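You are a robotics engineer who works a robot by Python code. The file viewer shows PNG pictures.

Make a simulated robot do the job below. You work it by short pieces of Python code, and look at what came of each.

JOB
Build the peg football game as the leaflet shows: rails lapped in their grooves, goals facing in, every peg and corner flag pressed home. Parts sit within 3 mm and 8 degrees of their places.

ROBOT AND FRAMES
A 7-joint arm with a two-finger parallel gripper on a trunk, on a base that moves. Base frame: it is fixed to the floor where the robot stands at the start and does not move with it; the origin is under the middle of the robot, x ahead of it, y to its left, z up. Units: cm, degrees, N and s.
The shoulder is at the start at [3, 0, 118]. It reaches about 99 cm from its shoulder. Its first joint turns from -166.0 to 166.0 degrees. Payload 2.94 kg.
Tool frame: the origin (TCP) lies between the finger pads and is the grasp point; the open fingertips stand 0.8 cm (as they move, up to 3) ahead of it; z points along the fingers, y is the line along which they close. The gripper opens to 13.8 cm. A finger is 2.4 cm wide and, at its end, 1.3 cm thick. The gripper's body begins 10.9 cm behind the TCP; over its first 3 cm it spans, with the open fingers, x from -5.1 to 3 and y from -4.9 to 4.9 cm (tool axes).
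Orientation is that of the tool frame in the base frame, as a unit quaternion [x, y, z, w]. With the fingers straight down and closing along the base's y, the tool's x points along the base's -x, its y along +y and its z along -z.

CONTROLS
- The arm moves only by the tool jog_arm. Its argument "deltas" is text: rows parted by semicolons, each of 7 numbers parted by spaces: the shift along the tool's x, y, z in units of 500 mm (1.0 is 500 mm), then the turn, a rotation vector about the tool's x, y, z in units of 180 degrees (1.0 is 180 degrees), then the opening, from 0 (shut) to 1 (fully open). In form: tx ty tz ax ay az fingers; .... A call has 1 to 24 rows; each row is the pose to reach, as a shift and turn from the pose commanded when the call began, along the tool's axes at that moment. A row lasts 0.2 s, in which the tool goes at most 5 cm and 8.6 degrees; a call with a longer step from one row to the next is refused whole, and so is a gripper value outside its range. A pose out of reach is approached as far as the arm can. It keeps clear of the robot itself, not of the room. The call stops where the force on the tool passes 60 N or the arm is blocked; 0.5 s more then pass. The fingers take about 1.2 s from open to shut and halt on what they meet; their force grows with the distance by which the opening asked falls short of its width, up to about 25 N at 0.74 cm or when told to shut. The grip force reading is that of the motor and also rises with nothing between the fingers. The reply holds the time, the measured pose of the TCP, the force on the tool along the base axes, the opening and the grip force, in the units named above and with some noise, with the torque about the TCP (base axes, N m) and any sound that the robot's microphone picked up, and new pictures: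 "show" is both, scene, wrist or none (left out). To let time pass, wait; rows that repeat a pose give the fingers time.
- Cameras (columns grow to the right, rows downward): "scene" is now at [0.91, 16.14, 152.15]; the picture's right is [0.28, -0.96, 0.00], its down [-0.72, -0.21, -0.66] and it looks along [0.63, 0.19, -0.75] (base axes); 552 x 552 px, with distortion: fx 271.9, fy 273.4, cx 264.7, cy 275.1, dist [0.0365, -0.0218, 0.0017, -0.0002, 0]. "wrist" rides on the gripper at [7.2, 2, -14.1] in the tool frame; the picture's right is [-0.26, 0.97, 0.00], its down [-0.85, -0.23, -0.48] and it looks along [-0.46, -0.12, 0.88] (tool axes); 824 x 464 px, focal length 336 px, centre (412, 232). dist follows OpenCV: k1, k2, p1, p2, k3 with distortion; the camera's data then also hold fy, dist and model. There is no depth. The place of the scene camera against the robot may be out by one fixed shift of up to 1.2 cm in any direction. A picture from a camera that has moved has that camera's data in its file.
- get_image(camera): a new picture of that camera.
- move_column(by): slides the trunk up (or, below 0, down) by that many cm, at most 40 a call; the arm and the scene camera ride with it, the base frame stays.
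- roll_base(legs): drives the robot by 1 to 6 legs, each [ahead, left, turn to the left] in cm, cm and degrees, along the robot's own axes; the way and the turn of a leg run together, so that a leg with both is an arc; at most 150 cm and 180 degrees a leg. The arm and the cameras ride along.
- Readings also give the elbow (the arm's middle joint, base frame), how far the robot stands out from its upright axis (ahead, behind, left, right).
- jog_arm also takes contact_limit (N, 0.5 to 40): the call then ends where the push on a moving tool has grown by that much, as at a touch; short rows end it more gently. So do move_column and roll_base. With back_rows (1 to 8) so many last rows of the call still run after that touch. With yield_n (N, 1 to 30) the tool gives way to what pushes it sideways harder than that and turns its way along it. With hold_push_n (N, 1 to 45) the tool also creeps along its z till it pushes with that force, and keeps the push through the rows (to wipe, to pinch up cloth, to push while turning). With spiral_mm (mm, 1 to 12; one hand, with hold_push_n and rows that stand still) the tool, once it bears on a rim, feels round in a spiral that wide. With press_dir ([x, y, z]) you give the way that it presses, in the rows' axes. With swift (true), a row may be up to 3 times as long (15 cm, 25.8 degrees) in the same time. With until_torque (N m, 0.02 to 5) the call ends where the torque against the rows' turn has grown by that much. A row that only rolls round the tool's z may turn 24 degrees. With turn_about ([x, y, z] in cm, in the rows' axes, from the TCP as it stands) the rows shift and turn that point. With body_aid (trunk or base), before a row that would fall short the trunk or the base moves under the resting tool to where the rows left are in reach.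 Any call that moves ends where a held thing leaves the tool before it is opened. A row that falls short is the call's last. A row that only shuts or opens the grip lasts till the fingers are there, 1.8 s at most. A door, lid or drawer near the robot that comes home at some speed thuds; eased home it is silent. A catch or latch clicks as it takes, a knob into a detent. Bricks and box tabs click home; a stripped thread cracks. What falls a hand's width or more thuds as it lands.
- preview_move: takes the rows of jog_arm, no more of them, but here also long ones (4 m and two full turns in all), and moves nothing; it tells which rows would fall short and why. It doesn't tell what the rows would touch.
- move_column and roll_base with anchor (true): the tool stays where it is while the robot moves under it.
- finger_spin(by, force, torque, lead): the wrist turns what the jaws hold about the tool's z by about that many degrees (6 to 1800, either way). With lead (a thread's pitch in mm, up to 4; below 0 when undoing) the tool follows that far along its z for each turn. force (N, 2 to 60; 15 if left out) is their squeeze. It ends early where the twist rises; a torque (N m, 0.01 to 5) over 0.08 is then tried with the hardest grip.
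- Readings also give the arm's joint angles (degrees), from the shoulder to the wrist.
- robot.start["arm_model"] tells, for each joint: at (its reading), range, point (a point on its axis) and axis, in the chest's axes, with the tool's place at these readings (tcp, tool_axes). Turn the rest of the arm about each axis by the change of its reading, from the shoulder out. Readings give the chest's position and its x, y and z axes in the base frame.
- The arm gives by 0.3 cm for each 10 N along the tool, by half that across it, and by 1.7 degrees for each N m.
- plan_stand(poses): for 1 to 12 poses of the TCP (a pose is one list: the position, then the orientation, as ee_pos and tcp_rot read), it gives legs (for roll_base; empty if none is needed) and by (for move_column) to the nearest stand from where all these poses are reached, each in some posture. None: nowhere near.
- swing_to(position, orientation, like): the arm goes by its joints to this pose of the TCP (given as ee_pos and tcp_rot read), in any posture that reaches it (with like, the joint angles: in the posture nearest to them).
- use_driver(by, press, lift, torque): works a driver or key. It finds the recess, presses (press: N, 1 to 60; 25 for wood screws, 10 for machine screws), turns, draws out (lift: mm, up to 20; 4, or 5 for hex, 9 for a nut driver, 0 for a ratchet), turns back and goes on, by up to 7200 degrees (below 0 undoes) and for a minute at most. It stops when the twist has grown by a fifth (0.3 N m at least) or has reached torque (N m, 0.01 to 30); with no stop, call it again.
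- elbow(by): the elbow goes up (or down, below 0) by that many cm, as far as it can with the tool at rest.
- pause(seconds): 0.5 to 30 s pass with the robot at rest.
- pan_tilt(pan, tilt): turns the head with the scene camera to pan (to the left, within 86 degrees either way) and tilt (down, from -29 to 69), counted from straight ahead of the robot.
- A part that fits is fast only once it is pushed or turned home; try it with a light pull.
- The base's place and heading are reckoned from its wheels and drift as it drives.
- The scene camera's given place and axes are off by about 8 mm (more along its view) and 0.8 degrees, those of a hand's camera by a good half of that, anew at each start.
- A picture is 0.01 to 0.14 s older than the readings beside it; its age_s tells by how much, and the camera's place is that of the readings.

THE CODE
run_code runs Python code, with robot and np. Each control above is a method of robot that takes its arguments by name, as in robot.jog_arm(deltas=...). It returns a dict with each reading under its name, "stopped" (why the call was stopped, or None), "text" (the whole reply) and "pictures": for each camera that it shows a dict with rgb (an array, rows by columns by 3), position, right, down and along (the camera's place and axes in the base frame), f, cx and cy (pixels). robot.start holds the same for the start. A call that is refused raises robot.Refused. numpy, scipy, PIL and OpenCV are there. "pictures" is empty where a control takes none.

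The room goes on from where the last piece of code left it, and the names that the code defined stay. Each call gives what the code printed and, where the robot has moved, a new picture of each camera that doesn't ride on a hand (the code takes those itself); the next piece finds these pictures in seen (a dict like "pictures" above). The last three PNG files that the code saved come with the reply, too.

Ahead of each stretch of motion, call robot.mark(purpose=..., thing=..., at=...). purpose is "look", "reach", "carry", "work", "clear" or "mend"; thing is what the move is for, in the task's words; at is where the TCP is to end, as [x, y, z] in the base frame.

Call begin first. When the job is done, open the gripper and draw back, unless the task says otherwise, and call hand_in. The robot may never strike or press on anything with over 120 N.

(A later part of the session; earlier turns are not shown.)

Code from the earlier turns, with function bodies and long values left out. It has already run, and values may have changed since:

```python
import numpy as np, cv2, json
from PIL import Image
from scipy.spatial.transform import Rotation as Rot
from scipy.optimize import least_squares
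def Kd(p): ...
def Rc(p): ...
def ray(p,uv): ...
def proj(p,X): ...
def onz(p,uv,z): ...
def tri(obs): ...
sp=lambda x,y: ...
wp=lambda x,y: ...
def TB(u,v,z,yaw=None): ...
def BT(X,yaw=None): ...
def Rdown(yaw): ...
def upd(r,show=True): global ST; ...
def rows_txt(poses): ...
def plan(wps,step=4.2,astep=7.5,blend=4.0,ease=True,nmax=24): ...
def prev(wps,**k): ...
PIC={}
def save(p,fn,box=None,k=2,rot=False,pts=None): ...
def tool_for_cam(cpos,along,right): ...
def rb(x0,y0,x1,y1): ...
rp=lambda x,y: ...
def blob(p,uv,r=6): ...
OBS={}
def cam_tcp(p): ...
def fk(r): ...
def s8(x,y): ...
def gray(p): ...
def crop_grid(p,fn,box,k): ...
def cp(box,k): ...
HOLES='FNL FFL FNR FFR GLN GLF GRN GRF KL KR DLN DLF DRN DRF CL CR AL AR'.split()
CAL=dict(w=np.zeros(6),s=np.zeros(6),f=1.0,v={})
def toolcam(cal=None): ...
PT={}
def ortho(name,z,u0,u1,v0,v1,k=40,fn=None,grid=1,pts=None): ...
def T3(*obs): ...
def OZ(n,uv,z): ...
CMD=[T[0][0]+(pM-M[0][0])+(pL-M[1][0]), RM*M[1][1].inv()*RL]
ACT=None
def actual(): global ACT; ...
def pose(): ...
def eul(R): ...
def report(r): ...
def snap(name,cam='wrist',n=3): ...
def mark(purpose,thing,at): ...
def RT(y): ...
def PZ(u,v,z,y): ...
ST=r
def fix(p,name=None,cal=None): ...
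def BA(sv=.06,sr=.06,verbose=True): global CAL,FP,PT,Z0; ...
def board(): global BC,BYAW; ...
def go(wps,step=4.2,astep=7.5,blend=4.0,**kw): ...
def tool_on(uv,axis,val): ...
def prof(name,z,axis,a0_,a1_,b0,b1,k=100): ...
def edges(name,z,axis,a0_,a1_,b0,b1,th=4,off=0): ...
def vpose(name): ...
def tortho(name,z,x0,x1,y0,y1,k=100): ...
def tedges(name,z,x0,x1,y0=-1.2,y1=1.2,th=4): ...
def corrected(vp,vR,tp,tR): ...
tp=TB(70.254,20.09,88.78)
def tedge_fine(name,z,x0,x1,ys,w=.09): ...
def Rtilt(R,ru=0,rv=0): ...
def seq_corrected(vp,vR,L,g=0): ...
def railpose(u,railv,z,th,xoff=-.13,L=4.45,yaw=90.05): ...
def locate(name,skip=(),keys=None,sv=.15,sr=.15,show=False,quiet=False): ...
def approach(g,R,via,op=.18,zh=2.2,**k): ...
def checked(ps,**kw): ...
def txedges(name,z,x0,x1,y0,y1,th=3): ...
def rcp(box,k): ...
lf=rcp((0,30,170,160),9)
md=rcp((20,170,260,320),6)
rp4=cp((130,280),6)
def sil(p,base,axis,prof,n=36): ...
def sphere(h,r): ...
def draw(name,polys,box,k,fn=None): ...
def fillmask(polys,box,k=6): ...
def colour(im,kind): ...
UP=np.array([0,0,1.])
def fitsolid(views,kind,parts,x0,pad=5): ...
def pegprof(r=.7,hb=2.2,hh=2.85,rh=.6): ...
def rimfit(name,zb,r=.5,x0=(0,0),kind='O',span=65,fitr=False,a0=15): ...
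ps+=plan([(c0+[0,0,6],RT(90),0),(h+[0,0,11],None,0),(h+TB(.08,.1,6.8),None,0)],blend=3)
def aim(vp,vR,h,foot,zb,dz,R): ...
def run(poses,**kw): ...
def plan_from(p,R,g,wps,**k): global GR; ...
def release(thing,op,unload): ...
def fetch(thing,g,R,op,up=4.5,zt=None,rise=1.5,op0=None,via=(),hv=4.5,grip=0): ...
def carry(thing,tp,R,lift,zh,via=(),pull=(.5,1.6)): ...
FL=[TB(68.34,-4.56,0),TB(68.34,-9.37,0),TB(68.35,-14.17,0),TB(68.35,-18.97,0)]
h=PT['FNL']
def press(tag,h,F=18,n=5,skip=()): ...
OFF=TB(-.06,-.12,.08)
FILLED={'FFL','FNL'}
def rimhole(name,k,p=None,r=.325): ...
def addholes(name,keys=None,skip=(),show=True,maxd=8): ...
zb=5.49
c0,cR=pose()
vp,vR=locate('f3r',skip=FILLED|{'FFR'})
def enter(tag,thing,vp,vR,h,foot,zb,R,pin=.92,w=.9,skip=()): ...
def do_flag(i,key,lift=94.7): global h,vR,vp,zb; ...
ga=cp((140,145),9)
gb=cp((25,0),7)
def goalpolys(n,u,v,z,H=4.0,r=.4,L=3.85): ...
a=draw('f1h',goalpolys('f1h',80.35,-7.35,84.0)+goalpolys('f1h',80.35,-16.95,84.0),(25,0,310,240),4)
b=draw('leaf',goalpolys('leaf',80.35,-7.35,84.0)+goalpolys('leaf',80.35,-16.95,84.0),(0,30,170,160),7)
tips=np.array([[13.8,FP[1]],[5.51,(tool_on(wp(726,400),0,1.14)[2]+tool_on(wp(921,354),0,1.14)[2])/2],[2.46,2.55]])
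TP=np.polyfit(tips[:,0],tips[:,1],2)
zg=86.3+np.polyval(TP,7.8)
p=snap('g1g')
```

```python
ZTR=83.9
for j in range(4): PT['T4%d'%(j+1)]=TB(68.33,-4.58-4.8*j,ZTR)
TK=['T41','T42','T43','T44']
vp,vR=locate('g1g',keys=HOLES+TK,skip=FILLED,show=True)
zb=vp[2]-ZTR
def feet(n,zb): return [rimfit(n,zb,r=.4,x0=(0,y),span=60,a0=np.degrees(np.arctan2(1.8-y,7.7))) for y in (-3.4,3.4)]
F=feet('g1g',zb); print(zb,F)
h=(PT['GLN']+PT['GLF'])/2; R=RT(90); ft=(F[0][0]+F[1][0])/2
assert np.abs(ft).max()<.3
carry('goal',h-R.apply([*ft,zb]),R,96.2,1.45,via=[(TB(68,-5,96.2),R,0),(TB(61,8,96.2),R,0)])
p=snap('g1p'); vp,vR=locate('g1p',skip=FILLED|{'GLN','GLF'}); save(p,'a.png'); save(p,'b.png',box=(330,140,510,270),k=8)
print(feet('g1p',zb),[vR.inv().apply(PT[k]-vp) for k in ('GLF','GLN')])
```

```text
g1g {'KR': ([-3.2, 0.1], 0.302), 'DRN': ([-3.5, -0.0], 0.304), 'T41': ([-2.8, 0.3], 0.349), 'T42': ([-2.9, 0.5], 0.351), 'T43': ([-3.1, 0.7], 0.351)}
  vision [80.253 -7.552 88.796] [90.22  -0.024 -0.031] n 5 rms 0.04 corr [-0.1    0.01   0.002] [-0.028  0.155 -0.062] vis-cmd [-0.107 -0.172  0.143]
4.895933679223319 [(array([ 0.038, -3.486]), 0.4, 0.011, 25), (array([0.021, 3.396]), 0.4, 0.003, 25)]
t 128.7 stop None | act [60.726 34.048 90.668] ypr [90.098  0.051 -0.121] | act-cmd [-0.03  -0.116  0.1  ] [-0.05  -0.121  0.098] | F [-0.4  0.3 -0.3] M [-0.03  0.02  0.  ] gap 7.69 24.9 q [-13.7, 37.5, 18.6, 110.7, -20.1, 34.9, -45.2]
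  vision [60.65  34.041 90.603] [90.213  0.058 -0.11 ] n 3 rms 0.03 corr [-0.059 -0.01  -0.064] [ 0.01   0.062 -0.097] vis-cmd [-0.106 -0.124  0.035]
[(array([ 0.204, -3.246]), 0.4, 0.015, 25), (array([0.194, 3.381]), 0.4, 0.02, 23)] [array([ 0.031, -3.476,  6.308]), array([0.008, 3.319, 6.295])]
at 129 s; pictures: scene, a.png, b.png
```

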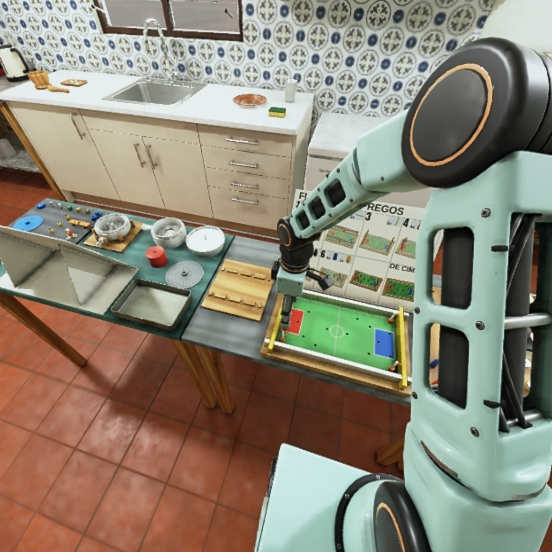

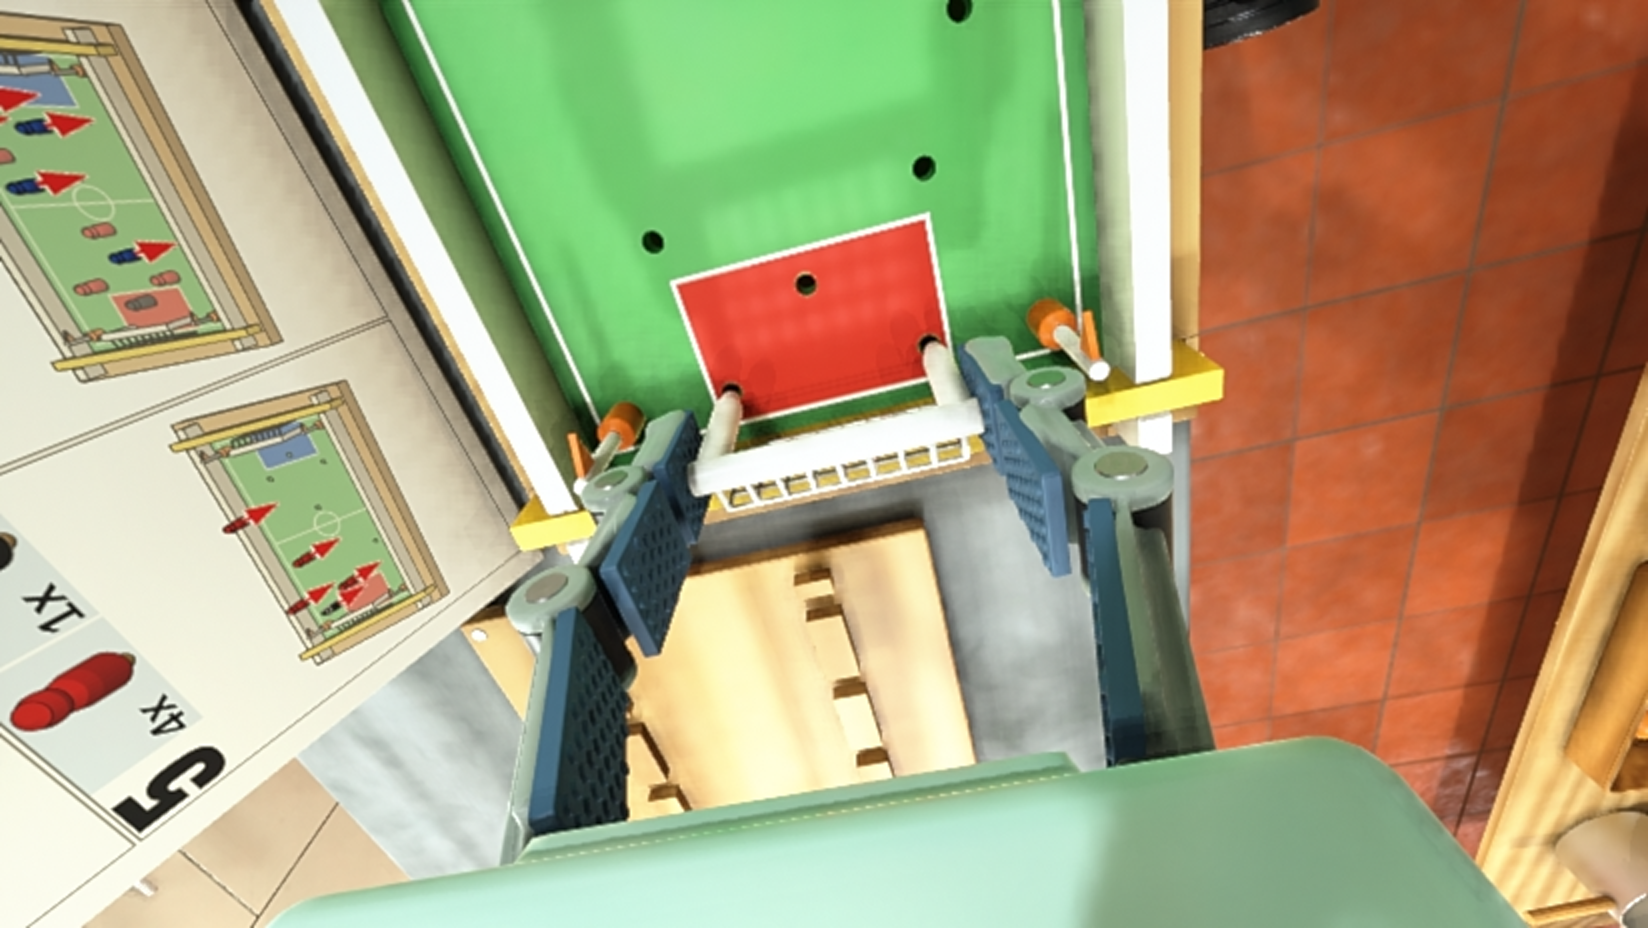

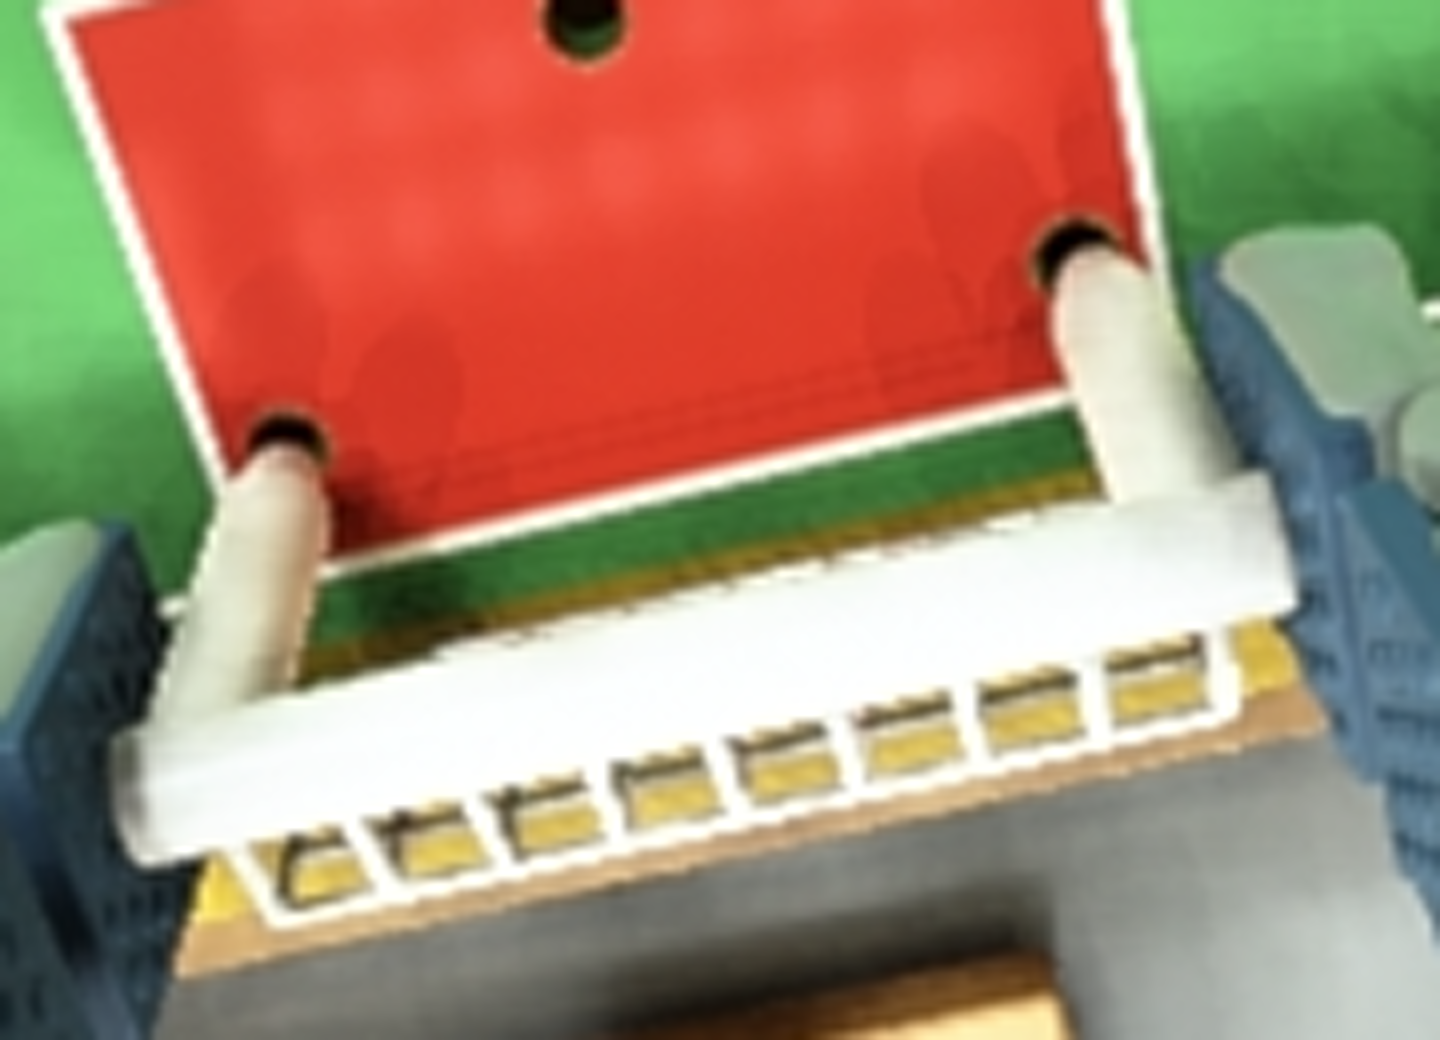

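```python
print([rimfit('g1p',zb+.9,r=.24,x0=(0.03,y),span=40,a0=np.degrees(np.arctan2(1.8-y,7.7))) for y in (-3.45,3.38)])
sk=FILLED|{'GLN','GLF'}
vp,vR,ht=enter('g1q','goal',vp,vR,h,(0.03,-.04),zb,R,skip=sk)
save(PIC['g1q'],'b.png',box=(330,140,510,270),k=8)
if ht[2]-zb<.72:
    r,ht=press('g1r',h,F=18,skip=sk); print('left',ht[2]-zb,feet('g1r',ht[2])); save(PIC['g1r'],'b.png',box=(330,140,510,270),k=8)
```

```text
[(array([ 0.048, -3.404]), 0.24, 0.002, 17), (array([0.047, 3.394]), 0.24, 0.006, 17)]
t 130.2 stop None | act [60.825 34.099 89.553] ypr [90.016  0.305 -0.029] | act-cmd [ 0.033 -0.075 -0.029] [-0.305 -0.029  0.016] | F [ 1.2 -2.2  0.6] M [-0.13 -0.02  0.  ] gap 7.69 24.5 q [-14.5, 38.8, 17.9, 110.3, -20.7, 34.1, -44.5]
  vision [60.726 34.114 89.665] [90.183  0.297 -0.024] n 3 rms 0.06 corr [-0.077  0.008  0.111] [-0.006  0.084 -0.144] vis-cmd [-0.066 -0.059  0.083]
  hole in tool [ 0.071 -0.012  5.364] height 0.47
t 131.4 stop None | act [60.768 34.09  89.182] ypr [90.134  0.349 -0.149] | act-cmd [0. 0. 0.] [-0.348 -0.15   0.134] | F [-2.8 -4.4 17.6] M [-0.12  0.08 -0.01] gap 7.69 24.8 q [-14.7, 39.6, 17.6, 110.1, -21.0, 33.6, -44.3]
    ['mean force: [-0.69, -4.18, 10.77]']
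  vision [60.664 34.111 89.151] [90.212  0.349 -0.125] n 3 rms 0.04 corr [-0.088  0.018 -0.029] [ 0.007  0.057 -0.058] vis-cmd [-0.129 -0.063 -0.03 ]
  hole in tool [ 0.066 -0.066  4.85 ]
left -0.045551064558207344 [(array([ 0.075, -3.42 ]), 0.4, 0.008, 25), (array([0.067, 3.382]), 0.4, 0.006, 25)]
at 131 s; pictures: scene, b.png
```

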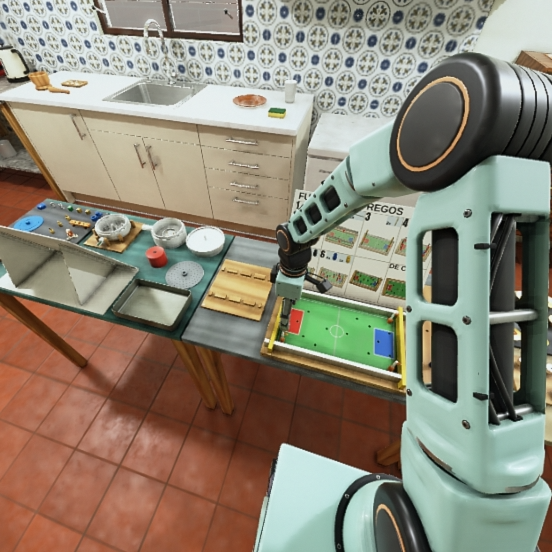

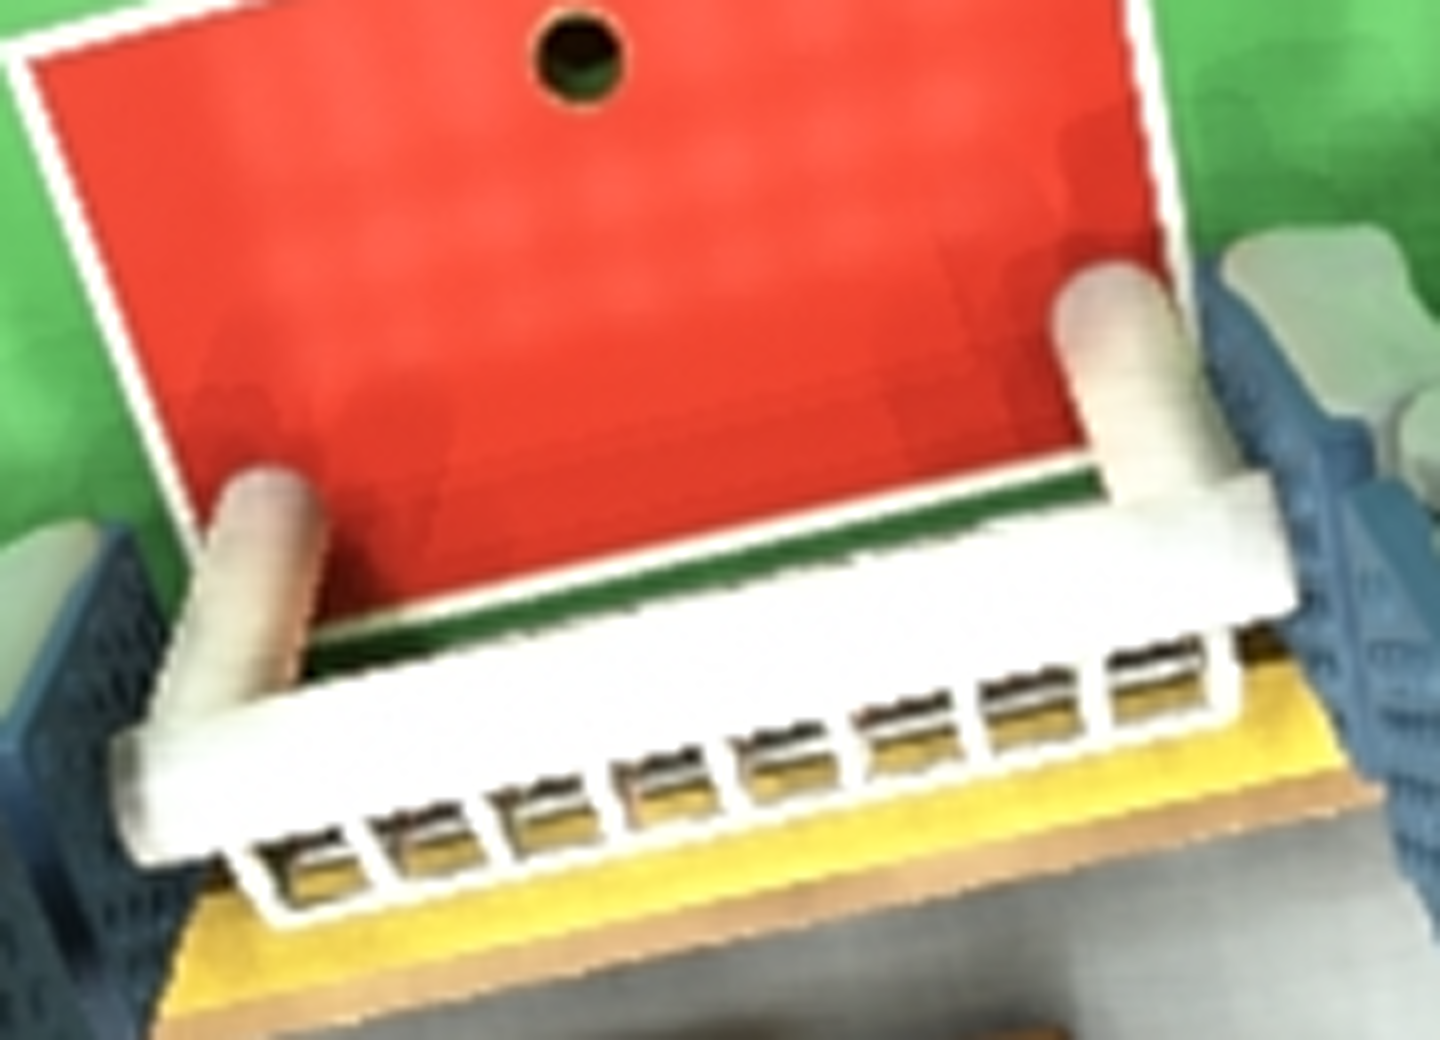

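```python
FILLED|={'GLN','GLF'}
release('goal',8.5/13.8,.8)
fetch('goal',TB(80.28,-17.05,zg),RT(90),9.1/13.8,up=6,hv=5.0,via=[(TB(64,0,95.5),RT(90),9.1/13.8)])
p=snap('g2g'); save(p,'a.png'); assert 7.5<ST['finger_gap']<7.9
vp,vR=locate('g2g',keys=HOLES+TK,skip=FILLED,show=True)
zb=vp[2]-ZTR; F=feet('g2g',zb); print(zb,F)
h=(PT['GRN']+PT['GRF'])/2; R=RT(-90); ft=(F[0][0]+F[1][0])/2
c0,cR=pose(); tp=h-R.apply([*ft,zb])-OFF; top=tp+[0,0,1.45]
ps=[(c0+[0,0,z],cR,0) for z in (.5,1.6)]
ps+=plan_from(c0+[0,0,1.6],cR,0,[(np.r_[c0[:2],94],cR,0),(TB(68,-11,96.5),RT(0),0),(np.r_[tp[:2],96.3],R,0),(top+[0,0,1.5],R,0)],blend=2.2,nmax=17,step=4.5,astep=13)
ps+=[(top+[0,0,z],R,0) for z in (.85,.45,.2,.06,0)]
print(len(ps),robot.preview_move(deltas=rows_txt(ps))['text'])
for q in ps: print(BT(q[0]).round(1),eul(q[1]).round(0)[0])
```

```text
t 132.1 stop None | act [60.761 34.137 89.179] ypr [90.171  0.29  -0.148] | act-cmd [-0.032 -0.036 -0.803] [-0.29  -0.149  0.171] | F [0.  0.  0.6] M [0.   0.02 0.02] gap 8.48 0.0 q [-14.6, 39.3, 17.7, 110.4, -20.9, 33.4, -44.3]
t 137.8 stop None | act [ 80.281 -16.848  88.796] ypr [89.918  0.278 -0.007] | act-cmd [-0.059  0.082  0.143] [-0.278 -0.006 -0.082] | F [0.4 0.7 0.6] M [0.   0.   0.01] gap 7.67 24.4 q [32.6, 66.9, 16.7, 52.3, -17.5, 62.6, -107.9]
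g2g {'DRN': ([-3.2, -0.9], 0.306), 'T41': ([-2.6, 0.2], 0.339), 'T42': ([-2.7, 0.6], 0.344), 'T43': ([-2.9, 1.3], 0.341), 'T44': ([-3.0, 2.0], 0.349)}
  vision [ 80.169 -16.95   88.885] [89.933  0.17   0.045] n 5 rms 0.06 corr [-0.098 -0.129  0.078] [-0.09   0.075  0.024] vis-cmd [-0.171 -0.02   0.232]
Traceback (most recent call last):
  File "code74", line 6, in <module>
    zb=vp[2]-ZTR; F=feet('g2g',zb); print(zb,F)
                    ~~~~^^^^^^^^^^
  File "code72", line 6, in feet
    def feet(n,zb): return [rimfit(n,zb,r=.4,x0=(0,y),span=60,a0=np.degrees(np.arctan2(1.8-y,7.7))) for y in (-3.4,3.4)]
                            ~~~~~~^^^^^^^^^^^^^^^^^^^^^^^^^^^^^^^^^^^^^^^^^^^^^^^^^^^^^^^^^^^^^^^^^
  File "code57", line 15, in rimfit
    q=least_squares(lambda v:np.linalg.norm(E-v[:2],axis=1)-(v[2] if fitr else r),np.r_[x,r][:3 if fitr else 2],loss='cauchy',f_scale=.015); x=q.x[:2]
  File "code57", line 15, in <lambda>
    q=least_squares(lambda v:np.linalg.norm(E-v[:2],axis=1)-(v[2] if fitr else r),np.r_[x,r][:3 if fitr else 2],loss='cauchy',f_scale=.015); x=q.x[:2]
                                            ~^~~~~~
ValueError: operands could not be broadcast together with shapes (0,) (2,)
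at 138 s; pictures: scene, a.png
```

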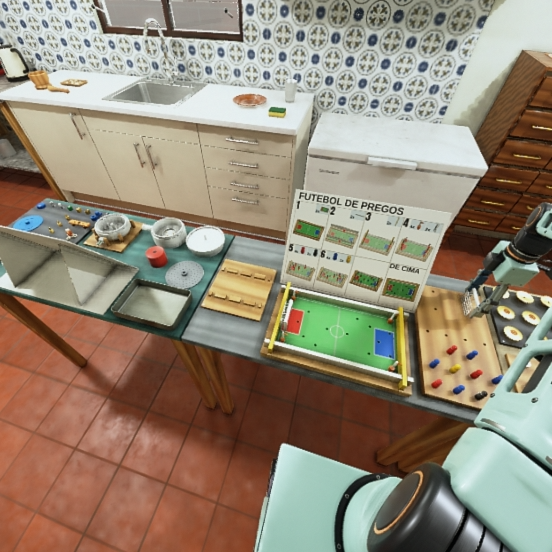

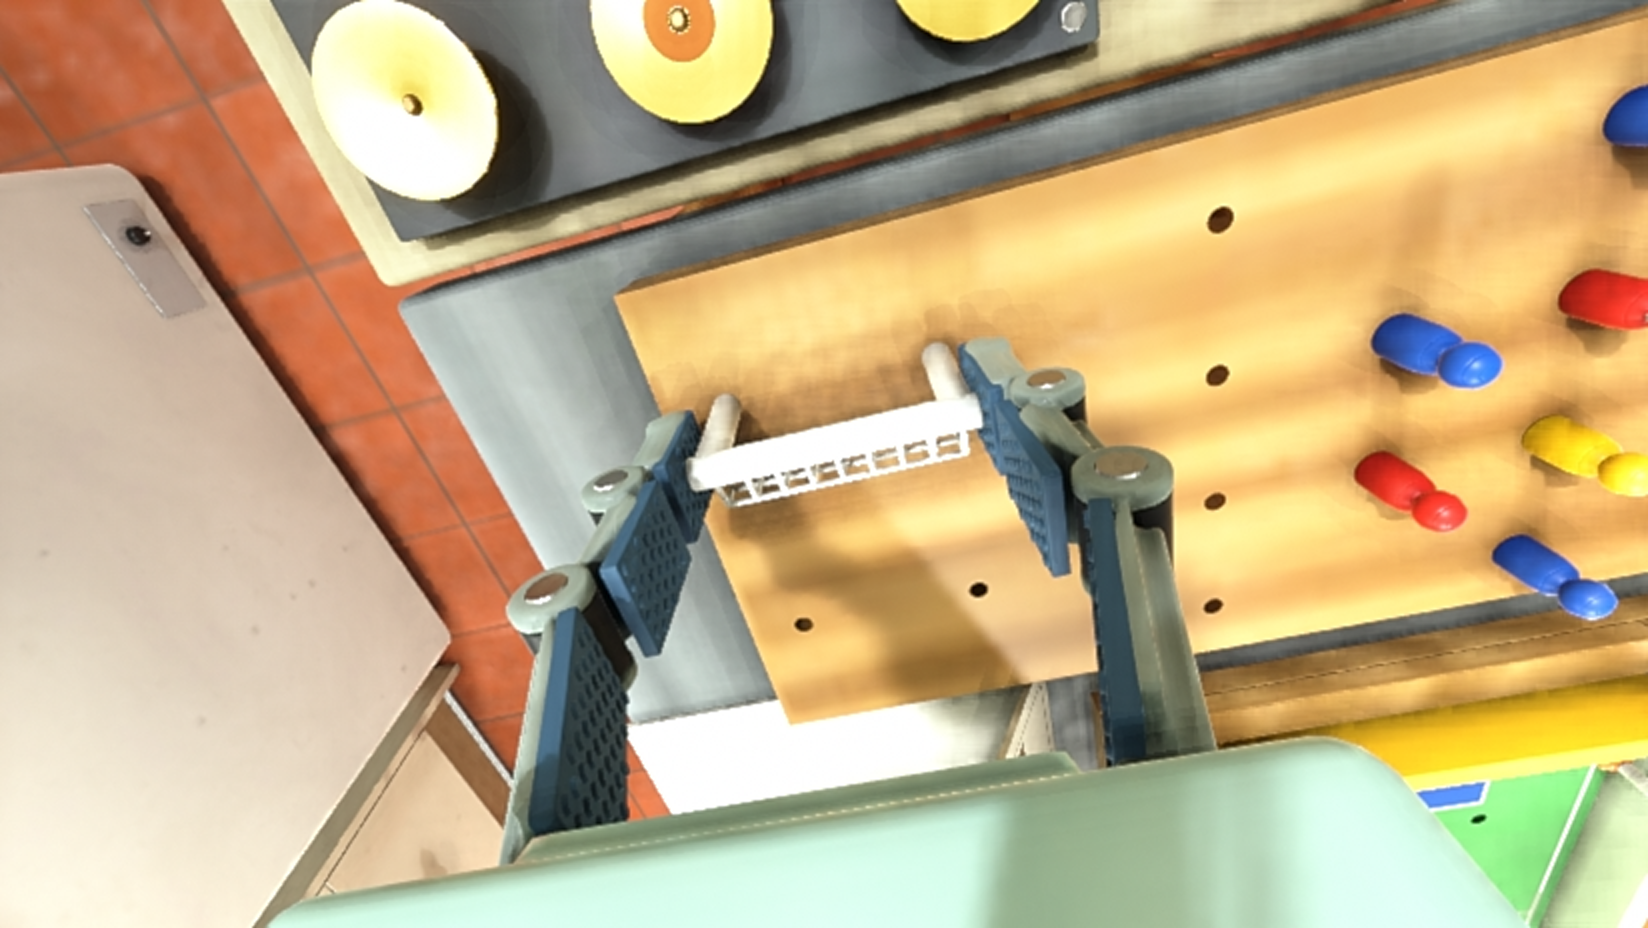

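```python
def feet(n,zb,x=.08): return [rimfit(n,zb,r=.4,x0=(x,y),span=55,a0=np.degrees(np.arctan2(1.8-y,7.7))) for y in (-3.42,3.4)]
F=feet('g2g',zb,.13); print(zb,F)
# pitch lines, in pitch coordinates (a along u, b along v)
ea=Rot.from_euler('z',BYAW,degrees=True).apply([1,0,0]); eb=np.cross(UP,ea); BC0=BC.copy()
def PB(a,b): return BC0+np.multiply.outer(a,ea)+np.multiply.outer(b,eb)
LM=dict(tl=8.33,gl=15.35,bx=4.07,bd=10.25,cr=1.88)
def linepts():
    S=[]
    for s in (-1,1):
        S+=[('tl',s*LM['tl'],b,s,0) for b in np.arange(-14.5,14.6,.7) if abs(b)>.5]
        S+=[('gl',a,s*LM['gl'],0,s) for a in np.arange(-7.7,7.8,.7) if abs(abs(a)-4.07)>.4]
        S+=[('bd',a,s*LM['bd'],0,s) for a in np.arange(-3.5,3.6,.5)]
        for t in (-1,1): S+=[('bx',t*LM['bx'],s*b,t,0) for b in np.arange(10.8,14.9,.5)]
    S+=[('hl',a,0,0,1) for a in np.arange(-7.75,7.8,.5) if abs(abs(a)-1.88)>.35]
    S+=[('cr',LM['cr']*np.cos(t),LM['cr']*np.sin(t),np.cos(t),np.sin(t)) for t in np.radians(np.arange(15,360,15)) if abs(np.sin(t))>.2]
    K=[s[0] for s in S]; A=np.array([s[1:] for s in S],float)
    return K,PB(A[:,0],A[:,1]),np.outer(A[:,2],ea)+np.outer(A[:,3],eb)
def lineobs(name,p,rng=.5):
    K,X,N=linepts(); s=np.arange(-rng,rng+.001,.02); im=cv2.GaussianBlur(PIC[name]['rgb'].astype(np.float32),(0,0),.5)
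    ok=((X-p['position'])@Rc(p))[:,2]>4; T_=np.cross(N,UP); C=0
    for dt in (-.12,0,.12):
        uv=proj(p,((X+T_*dt)[:,None]+N[:,None]*s[None,:,None]).reshape(-1,3)).reshape(len(X),len(s),2).astype(np.float32)
        ok&=(uv[...,0].min(1)>1)&(uv[...,0].max(1)<822)&(uv[...,1].min(1)>1)&(uv[...,1].max(1)<462)
        C=C+cv2.remap(im,np.clip(uv[...,0],0,823),np.clip(uv[...,1],0,463),cv2.INTER_CUBIC)/3
    out=[]
    for i in np.where(ok)[0]:
        c=C[i]; w=c.min(1); j=w.argmax()
        if j<11 or j>len(s)-12: continue
        l,r_=c[j-11],c[j+11]
        if min((l.max()-l.min())/l.max(),(r_.max()-r_.min())/r_.max())<.3 or w[j]-max(l.min(),r_.min())<35 or (c[j].max()-c[j].min())/c[j].max()>.25: continue
        if not any(q[1]>q[0]+20 and q[1]>q[2]+20 for q in (l,r_)): continue
        a=np.interp((w[j]+w[j-11])/2,np.maximum.accumulate(w[j-11:j+1]),s[j-11:j+1]); b=np.interp((w[j]+w[j+11])/2,np.maximum.accumulate(w[j:j+12][::-1]),s[j:j+12][::-1])
        if .12<b-a<.28: out.append((K[i],X[i],N[i],proj(p,X[i]+N[i]*(a+b)/2)[0],(a+b)/2))
    return out
for it in range(2):
    D={}
    for n in ('mid','h2','r1p','r2p','r3q','r3r','r4p','f2p'):
        for k,X,N,uv,d in lineobs(n,fix(PIC[n],n)): D.setdefault(k,[]).append(d)
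    print({k:(round(float(np.median(v)),3),round(float(np.std(v)),3),len(v)) for k,v in D.items()})
    for k in LM: LM[k]+=float(np.median(D[k]))
print(LM)
def locate(name,skip=(),keys=None,sv=.15,sr=.15,show=False,quiet=False,lines=True):
    CAL['v'][name]=np.zeros(6)
    for k in [k for k in OBS if k[0]==name]: del OBS[k]
    ks=list(addholes(name,keys=keys,skip=skip,show=show)); x=np.zeros(6)
    for it in range(3):
        Lo=lineobs(name,fix(PIC[name],name)) if lines else []
        if Lo: LX,LN,LU=(np.array([o[i] for o in Lo]) for i in (1,2,3))
        def res(x):
            cal=dict(CAL); cal['v']={name:x}; p=fix(PIC[name],name,cal)
            e=((proj(p,[PT[k] for k in ks])-np.array([OBS[(name,k)] for k in ks]))/.15).ravel() if ks else np.zeros(0)
            l=((onz(p,LU,Z0)-LX)*LN).sum(1)/.03 if Lo else np.zeros(0)
            return np.r_[e,l,x[:3]/sv,x[3:]/sr]
        r=least_squares(res,x,loss='soft_l1'); x=r.x; CAL['v'][name]=x; e=np.linalg.norm(r.fun[:2*len(ks)].reshape(-1,2),axis=1)*.15; l=r.fun[2*len(ks):-6]*.03
        if it<2 and len(ks) and e.max()>.7: k=ks.pop(e.argmax()); del OBS[(name,k)]
    vp,vR=vpose(name); global NLM; NLM=(len(ks),len(Lo))
    if not quiet: print('  vision',BT(vp),eul(vR),'n',NLM,'rms',(np.sqrt((e**2).mean()).round(2) if len(ks) else None),(np.median(np.abs(l)).round(3) if Lo else None),'vis-cmd',BT(vp-CMD[0]))
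    return vp,vR
for n in ('f2q','f3p','f4q','g1q','g1r'):
    locate(n,skip=FILLED,lines=False); locate(n,skip=FILLED); locate(n,keys=['none'],skip={'none'})
h=(PT['GRN']+PT['GRF'])/2; R=RT(-90); ft=(F[0][0]+F[1][0])/2
c0,cR=pose(); tp=h-R.apply([*ft,zb])-OFF; top=tp+[0,0,1.45]
ps=[(c0+[0,0,z],cR,0) for z in (.5,1.6)]
ps+=plan_from(c0+[0,0,1.6],cR,0,[(np.r_[c0[:2],94],cR,0),(TB(68,-11,96.5),RT(0),0),(np.r_[tp[:2],96.3],R,0),(top+[0,0,1.5],R,0)],blend=2.2,nmax=17,step=4.5,astep=13)
ps+=[(top+[0,0,z],R,0) for z in (.85,.45,.2,.06,0)]
print(len(ps),robot.preview_move(deltas=rows_txt(ps))['text'])
print([(*BT(q[0]).round(1).tolist(),round(eul(q[1])[0])) for q in ps])
```

```text
4.985041107424564 [(array([ 0.111, -3.469]), 0.4, 0.007, 23), (array([0.113, 3.379]), 0.4, 0.006, 23)]
{'tl': (-0.076, 0.015, 342), 'gl': (-0.098, 0.019, 70), 'bd': (-0.143, 0.014, 124), 'bx': (-0.018, 0.017, 126), 'hl': (0.008, 0.021, 155), 'cr': (-0.033, 0.017, 131)}
{'tl': (0.001, 0.015, 348), 'gl': (-0.0, 0.018, 70), 'bd': (0.0, 0.014, 123), 'bx': (-0.0, 0.017, 126), 'hl': (0.008, 0.021, 155), 'cr': (0.0, 0.017, 131)}
{'tl': 8.254781743281418, 'gl': 15.251983694255268, 'bx': 4.05168446601415, 'bd': 10.107806621283343, 'cr': 1.847050713207803}
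  vision [53.511 33.974 90.418] [90.201 -0.153  0.025] n (5, 0) rms 0.11 None vis-cmd [-26.829  50.904   1.765]
  vision [53.519 33.975 90.417] [90.176 -0.159  0.07 ] n (5, 81) rms 0.13 0.002 vis-cmd [-26.821  50.905   1.764]
  vision [53.517 33.983 90.41 ] [90.143 -0.125  0.047] n (0, 81) rms None 0.001 vis-cmd [-26.823  50.913   1.758]
  vision [67.885  5.699 91.131] [90.096 -0.23   0.159] n (4, 0) rms 0.09 None vis-cmd [-12.455  22.629   2.478]
  vision [67.872  5.709 91.077] [90.098 -0.306  0.122] n (4, 111) rms 0.19 0.003 vis-cmd [-12.468  22.639   2.424]
  vision [67.878  5.711 91.076] [90.108 -0.291  0.141] n (0, 111) rms None 0.003 vis-cmd [-12.462  22.641   2.423]
  vision [53.541  5.776 90.478] [89.852 -0.192 -0.027] n (6, 0) rms 0.12 None vis-cmd [-26.799  22.706   1.825]
  vision [53.548  5.771 90.469] [89.854 -0.216  0.025] n (6, 51) rms 0.17 0.005 vis-cmd [-26.792  22.701   1.816]
  vision [53.534  5.759 90.477] [89.86  -0.188 -0.002] n (0, 50) rms None 0.002 vis-cmd [-26.806  22.689   1.824]
  vision [60.726 34.114 89.665] [90.183  0.297 -0.024] n (3, 0) rms 0.06 None vis-cmd [-19.614  51.044   1.012]
  vision [60.732 34.107 89.674] [90.139  0.223  0.002] n (3, 67) rms 0.1 0.002 vis-cmd [-19.608  51.037   1.021]
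  vision [60.731 34.113 89.673] [90.069  0.268 -0.028] n (0, 67) rms None 0.002 vis-cmd [-19.609  51.043   1.02 ]
  vision [60.664 34.111 89.151] [90.212  0.349 -0.125] n (3, 0) rms 0.04 None vis-cmd [-19.676  51.041   0.498]
  vision [60.669 34.1   89.162] [90.174  0.246 -0.1  ] n (3, 60) rms 0.08 0.003 vis-cmd [-19.671  51.03    0.509]
  vision [60.668 34.103 89.162] [90.117  0.278 -0.123] n (0, 60) rms None 0.003 vis-cmd [-19.672  51.033   0.509]
24 every row is in reach
[(80.3, -16.9, 89.2, 90), (80.3, -16.9, 90.3, 90), (80.3, -16.9, 92.5, 90), (79.1, -16.3, 94.2, 81), (77.4, -15.5, 94.6, 68), (75.6, -14.6, 95.0, 55), (73.8, -13.8, 95.3, 42), (72.0, -12.9, 95.7, 29), (70.2, -12.1, 96.0, 16), (68.6, -11.1, 96.3, 3), (67.2, -9.2, 96.5, -10), (66.2, -6.8, 96.4, -23), (65.2, -4.3, 96.4, -36), (64.1, -1.9, 96.4, -49), (63.1, 0.5, 96.4, -62), (62.1, 3.0, 96.3, -75), (61.2, 5.1, 96.0, -88), (60.8, 5.8, 93.7, -90), (60.8, 5.8, 92.2, -90), (60.8, 5.8, 91.5, -90), (60.8, 5.8, 91.1, -90), (60.8, 5.8, 90.9, -90), (60.8, 5.8, 90.7, -90), (60.8, 5.8, 90.7, -90)]
at 138 s; pictures: scene
```

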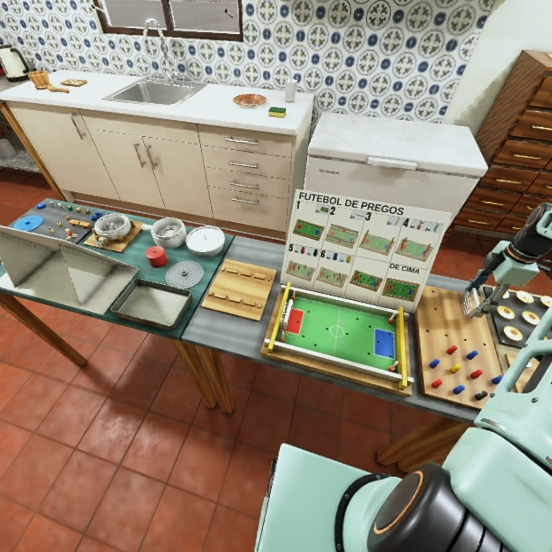

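```python
mark('carry','goal',tp)
run(ps,swift=True)
sk=FILLED|{'GRN','GRF'}
p=snap('g2p'); vp,vR=locate('g2p',skip=sk); save(p,'a.png'); save(p,'b.png',box=(330,140,510,270),k=8)
print([rimfit('g2p',zb+.9,r=.24,x0=(0.12,y),span=40,a0=np.degrees(np.arctan2(1.8-y,7.7))) for y in (-3.42,3.38)],[vR.inv().apply(PT[k]-vp) for k in ('GRN','GRF')])
```

```text
t 142.8 stop None | act [60.628  6.138 90.853] ypr [-90.251   0.179  -0.16 ] | act-cmd [-0.205  0.315  0.197] [ 0.18   0.159 -0.251] | F [ 0.4  0.2 -0.1] M [-0.04  0.02  0.  ] gap 7.67 24.5 q [-7.5, 32.3, -18.7, 120.7, 20.3, 30.0, 63.6]
  vision [60.633  6.077 90.865] [-90.166   0.003  -0.098] n (3, 70) rms 0.14 0.002 vis-cmd [-0.2    0.254  0.209]
[(array([ 0.102, -3.413]), 0.24, 0.005, 17), (array([0.093, 3.376]), 0.24, 0.004, 17)] [array([-0.272, -3.293,  6.57 ]), array([-0.251,  3.507,  6.558])]
at 143 s; pictures: scene, a.png, b.png
```

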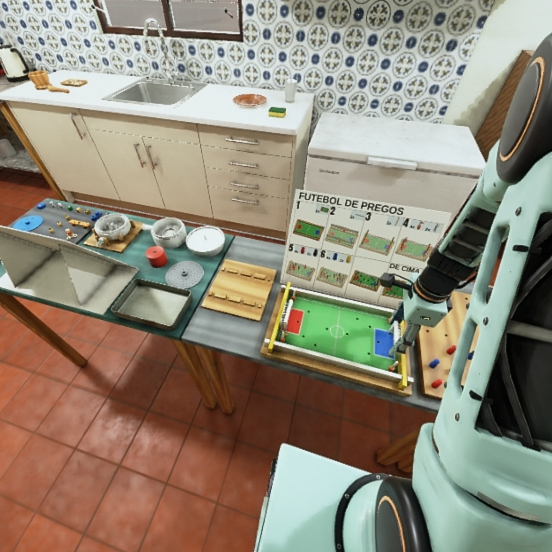

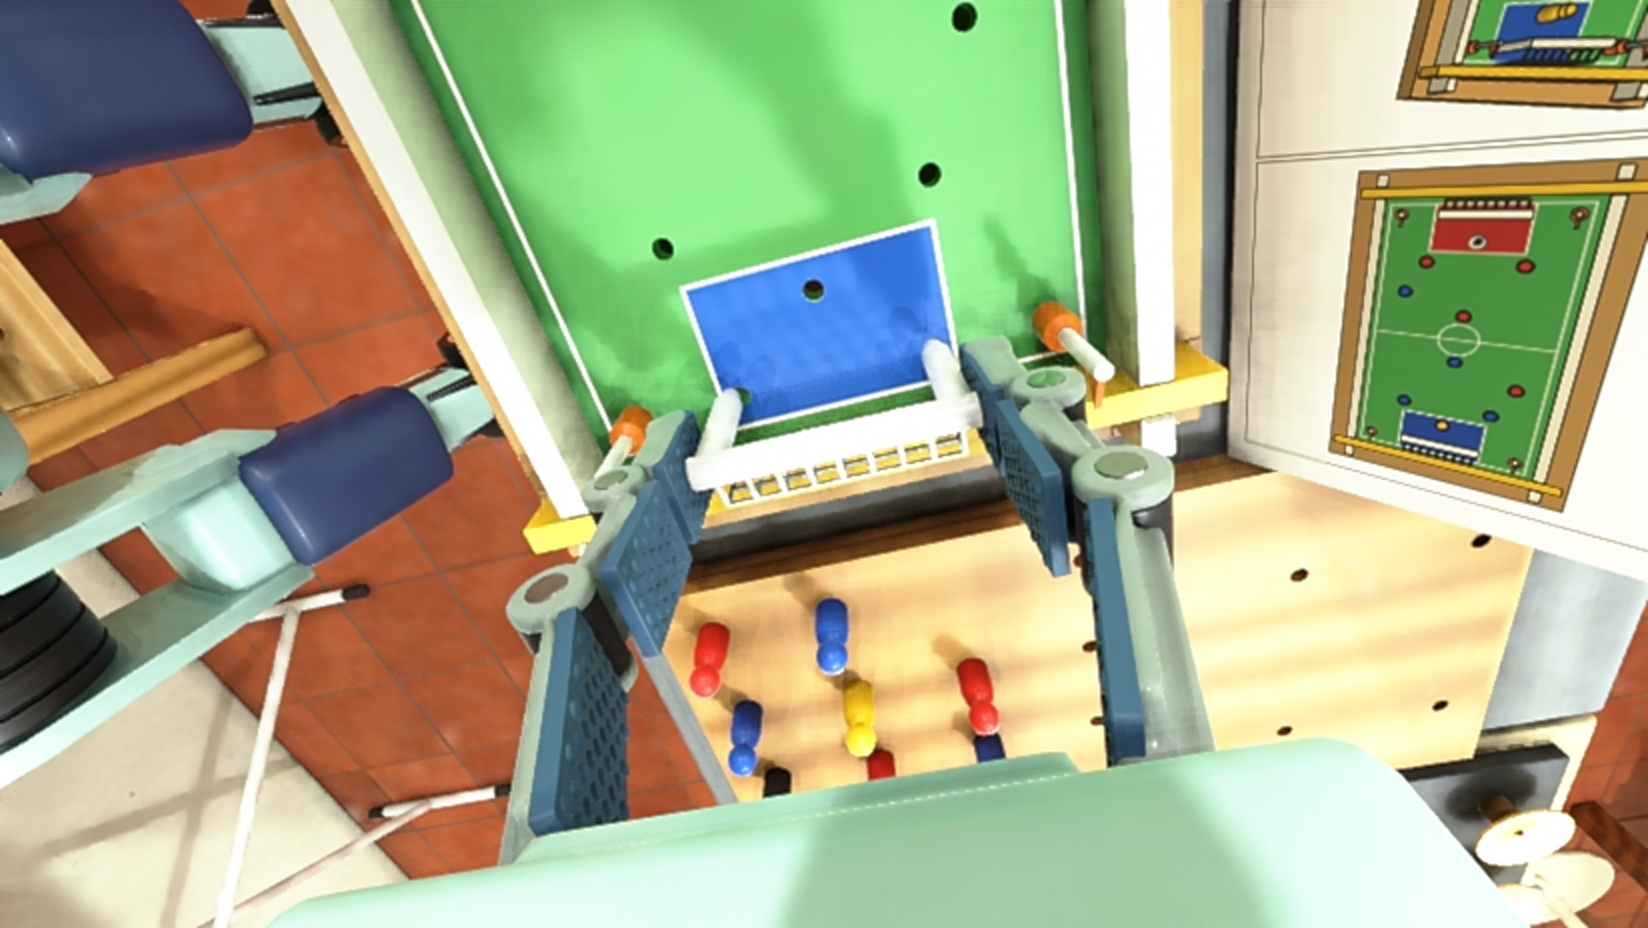

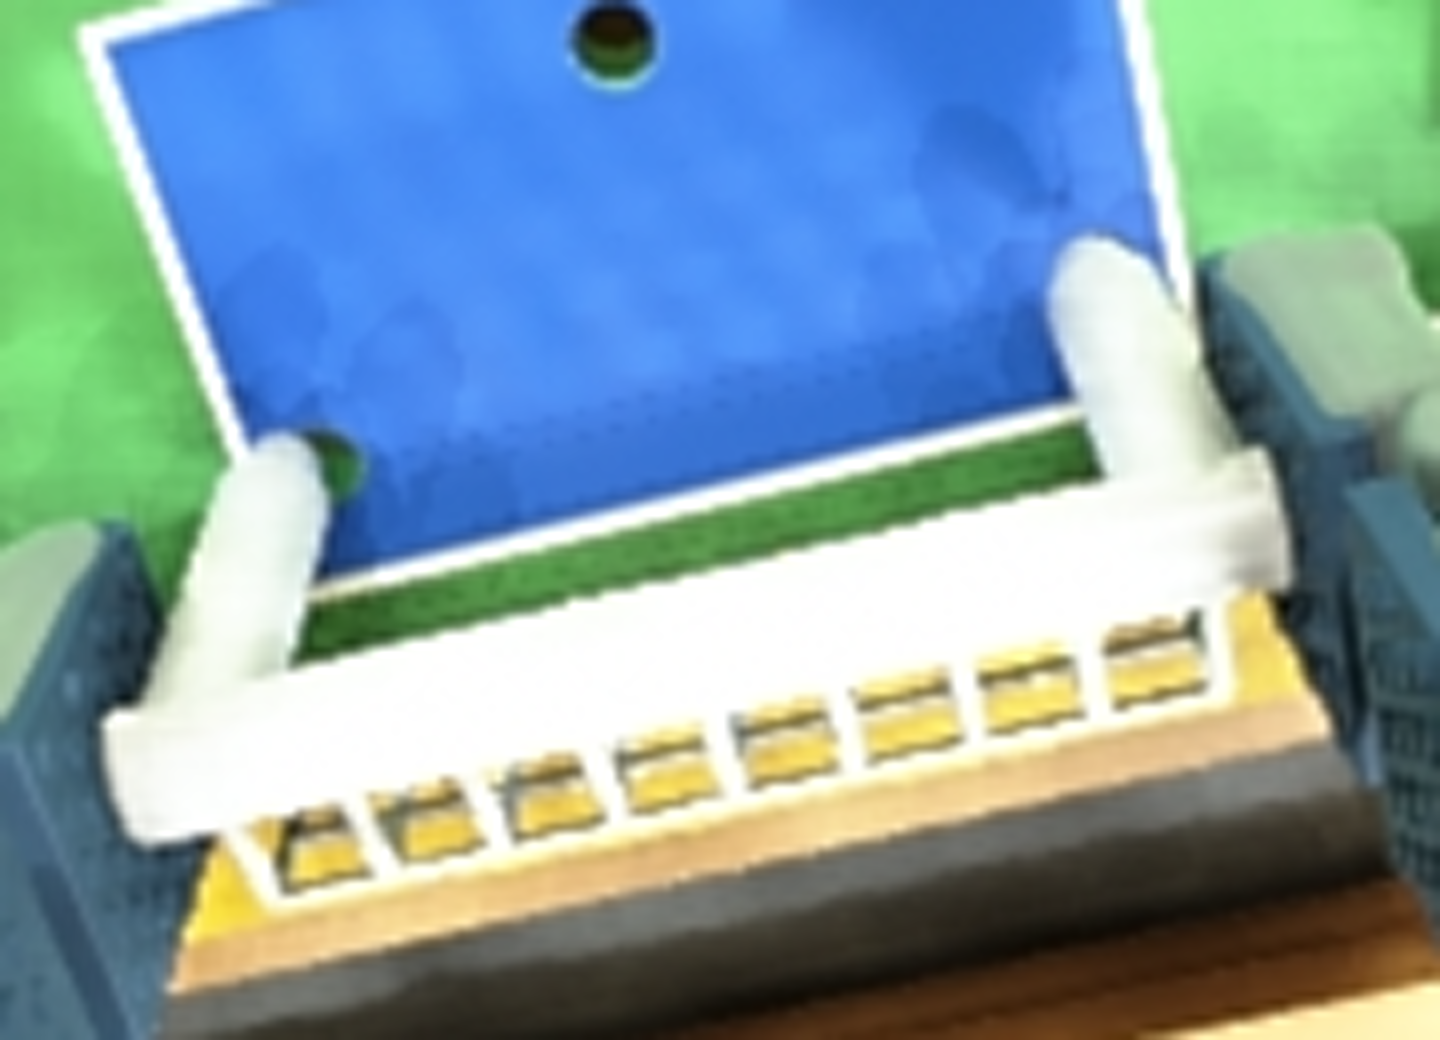

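```python
ft=(0.098,-.02)
c1=h-vR.apply([*ft,zb])-(vp-CMD[0]); cR=CMD[1]
mark('work','goal',c1)
run([(.4*CMD[0]+.6*(c1+[0,0,1.55]),cR,0),(c1+[0,0,1.4],cR,0),(c1+[0,0,1.25],cR,0),(c1+[0,0,1.15],cR,0)])
snap('g2p2'); vp,vR=locate('g2p2',skip=sk); ht=vR.inv().apply(h-vp); print(ht)
assert np.linalg.norm(ht[:2]-ft)<.2
vp,vR,ht=enter('g2q','goal',vp,vR,h,ft,zb,R,w=1,skip=sk)
save(PIC['g2q'],'b.png',box=(330,140,510,270),k=8)
if ht[2]-zb<.72:
    r,ht=press('g2r',h,F=15,skip=sk); print('left',ht[2]-zb,feet('g2r',ht[2],.12)); save(PIC['g2r'],'b.png',box=(330,140,510,270),k=8)
```

```text
t 143.9 stop None | act [60.702  5.567 90.285] ypr [-90.19    0.147  -0.105] | act-cmd [-0.255  0.104  0.058] [ 0.147  0.104 -0.19 ] | F [0.4 0.6 0. ] M [ 0.02  0.   -0.02] gap 7.67 24.9 q [-6.5, 33.2, -18.3, 120.3, 20.6, 29.6, 62.6]
  vision [60.815  5.639 90.365] [-90.102   0.015  -0.058] n (3, 69) rms 0.17 0.003 vis-cmd [-0.142  0.176  0.138]
[ 0.174 -0.08   6.064]
t 145.4 stop None | act [60.619  5.531 89.664] ypr [-90.151   0.014  -0.165] | act-cmd [-0.277 -0.008  0.095] [ 0.014  0.165 -0.151] | F [ 1.1 -0.7 -0.6] M [-0.03  0.04  0.01] gap 7.67 24.6 q [-6.2, 34.0, -17.8, 120.5, 21.1, 28.5, 62.3]
  vision [60.681  5.694 89.666] [-90.094  -0.049  -0.05 ] n (3, 68) rms 0.17 0.003 vis-cmd [-0.215  0.154  0.097]
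  hole in tool [0.126 0.052 5.364] height 0.38
t 146.7 stop None | act [60.707  5.611 89.184] ypr [-90.156   0.093  -0.163] | act-cmd [0. 0. 0.] [ 0.093  0.162 -0.156] | F [-1.1  0.4 11.6] M [ 0.01  0.07 -0.04] gap 7.67 25.1 q [-5.9, 34.7, -17.5, 120.2, 21.4, 28.1, 62.1]
    ['mean force: [-0.89, 0.55, 11.75]']
  vision [60.702  5.703 89.231] [-90.116   0.062  -0.12 ] n (3, 59) rms 0.14 0.003 vis-cmd [-0.194  0.163  0.046]
  hole in tool [0.107 0.037 4.929]
left -0.05605713364450082 [(array([ 0.154, -3.388]), 0.4, 0.007, 23), (array([0.156, 3.393]), 0.4, 0.005, 23)]
at 147 s; pictures: scene, b.png
```

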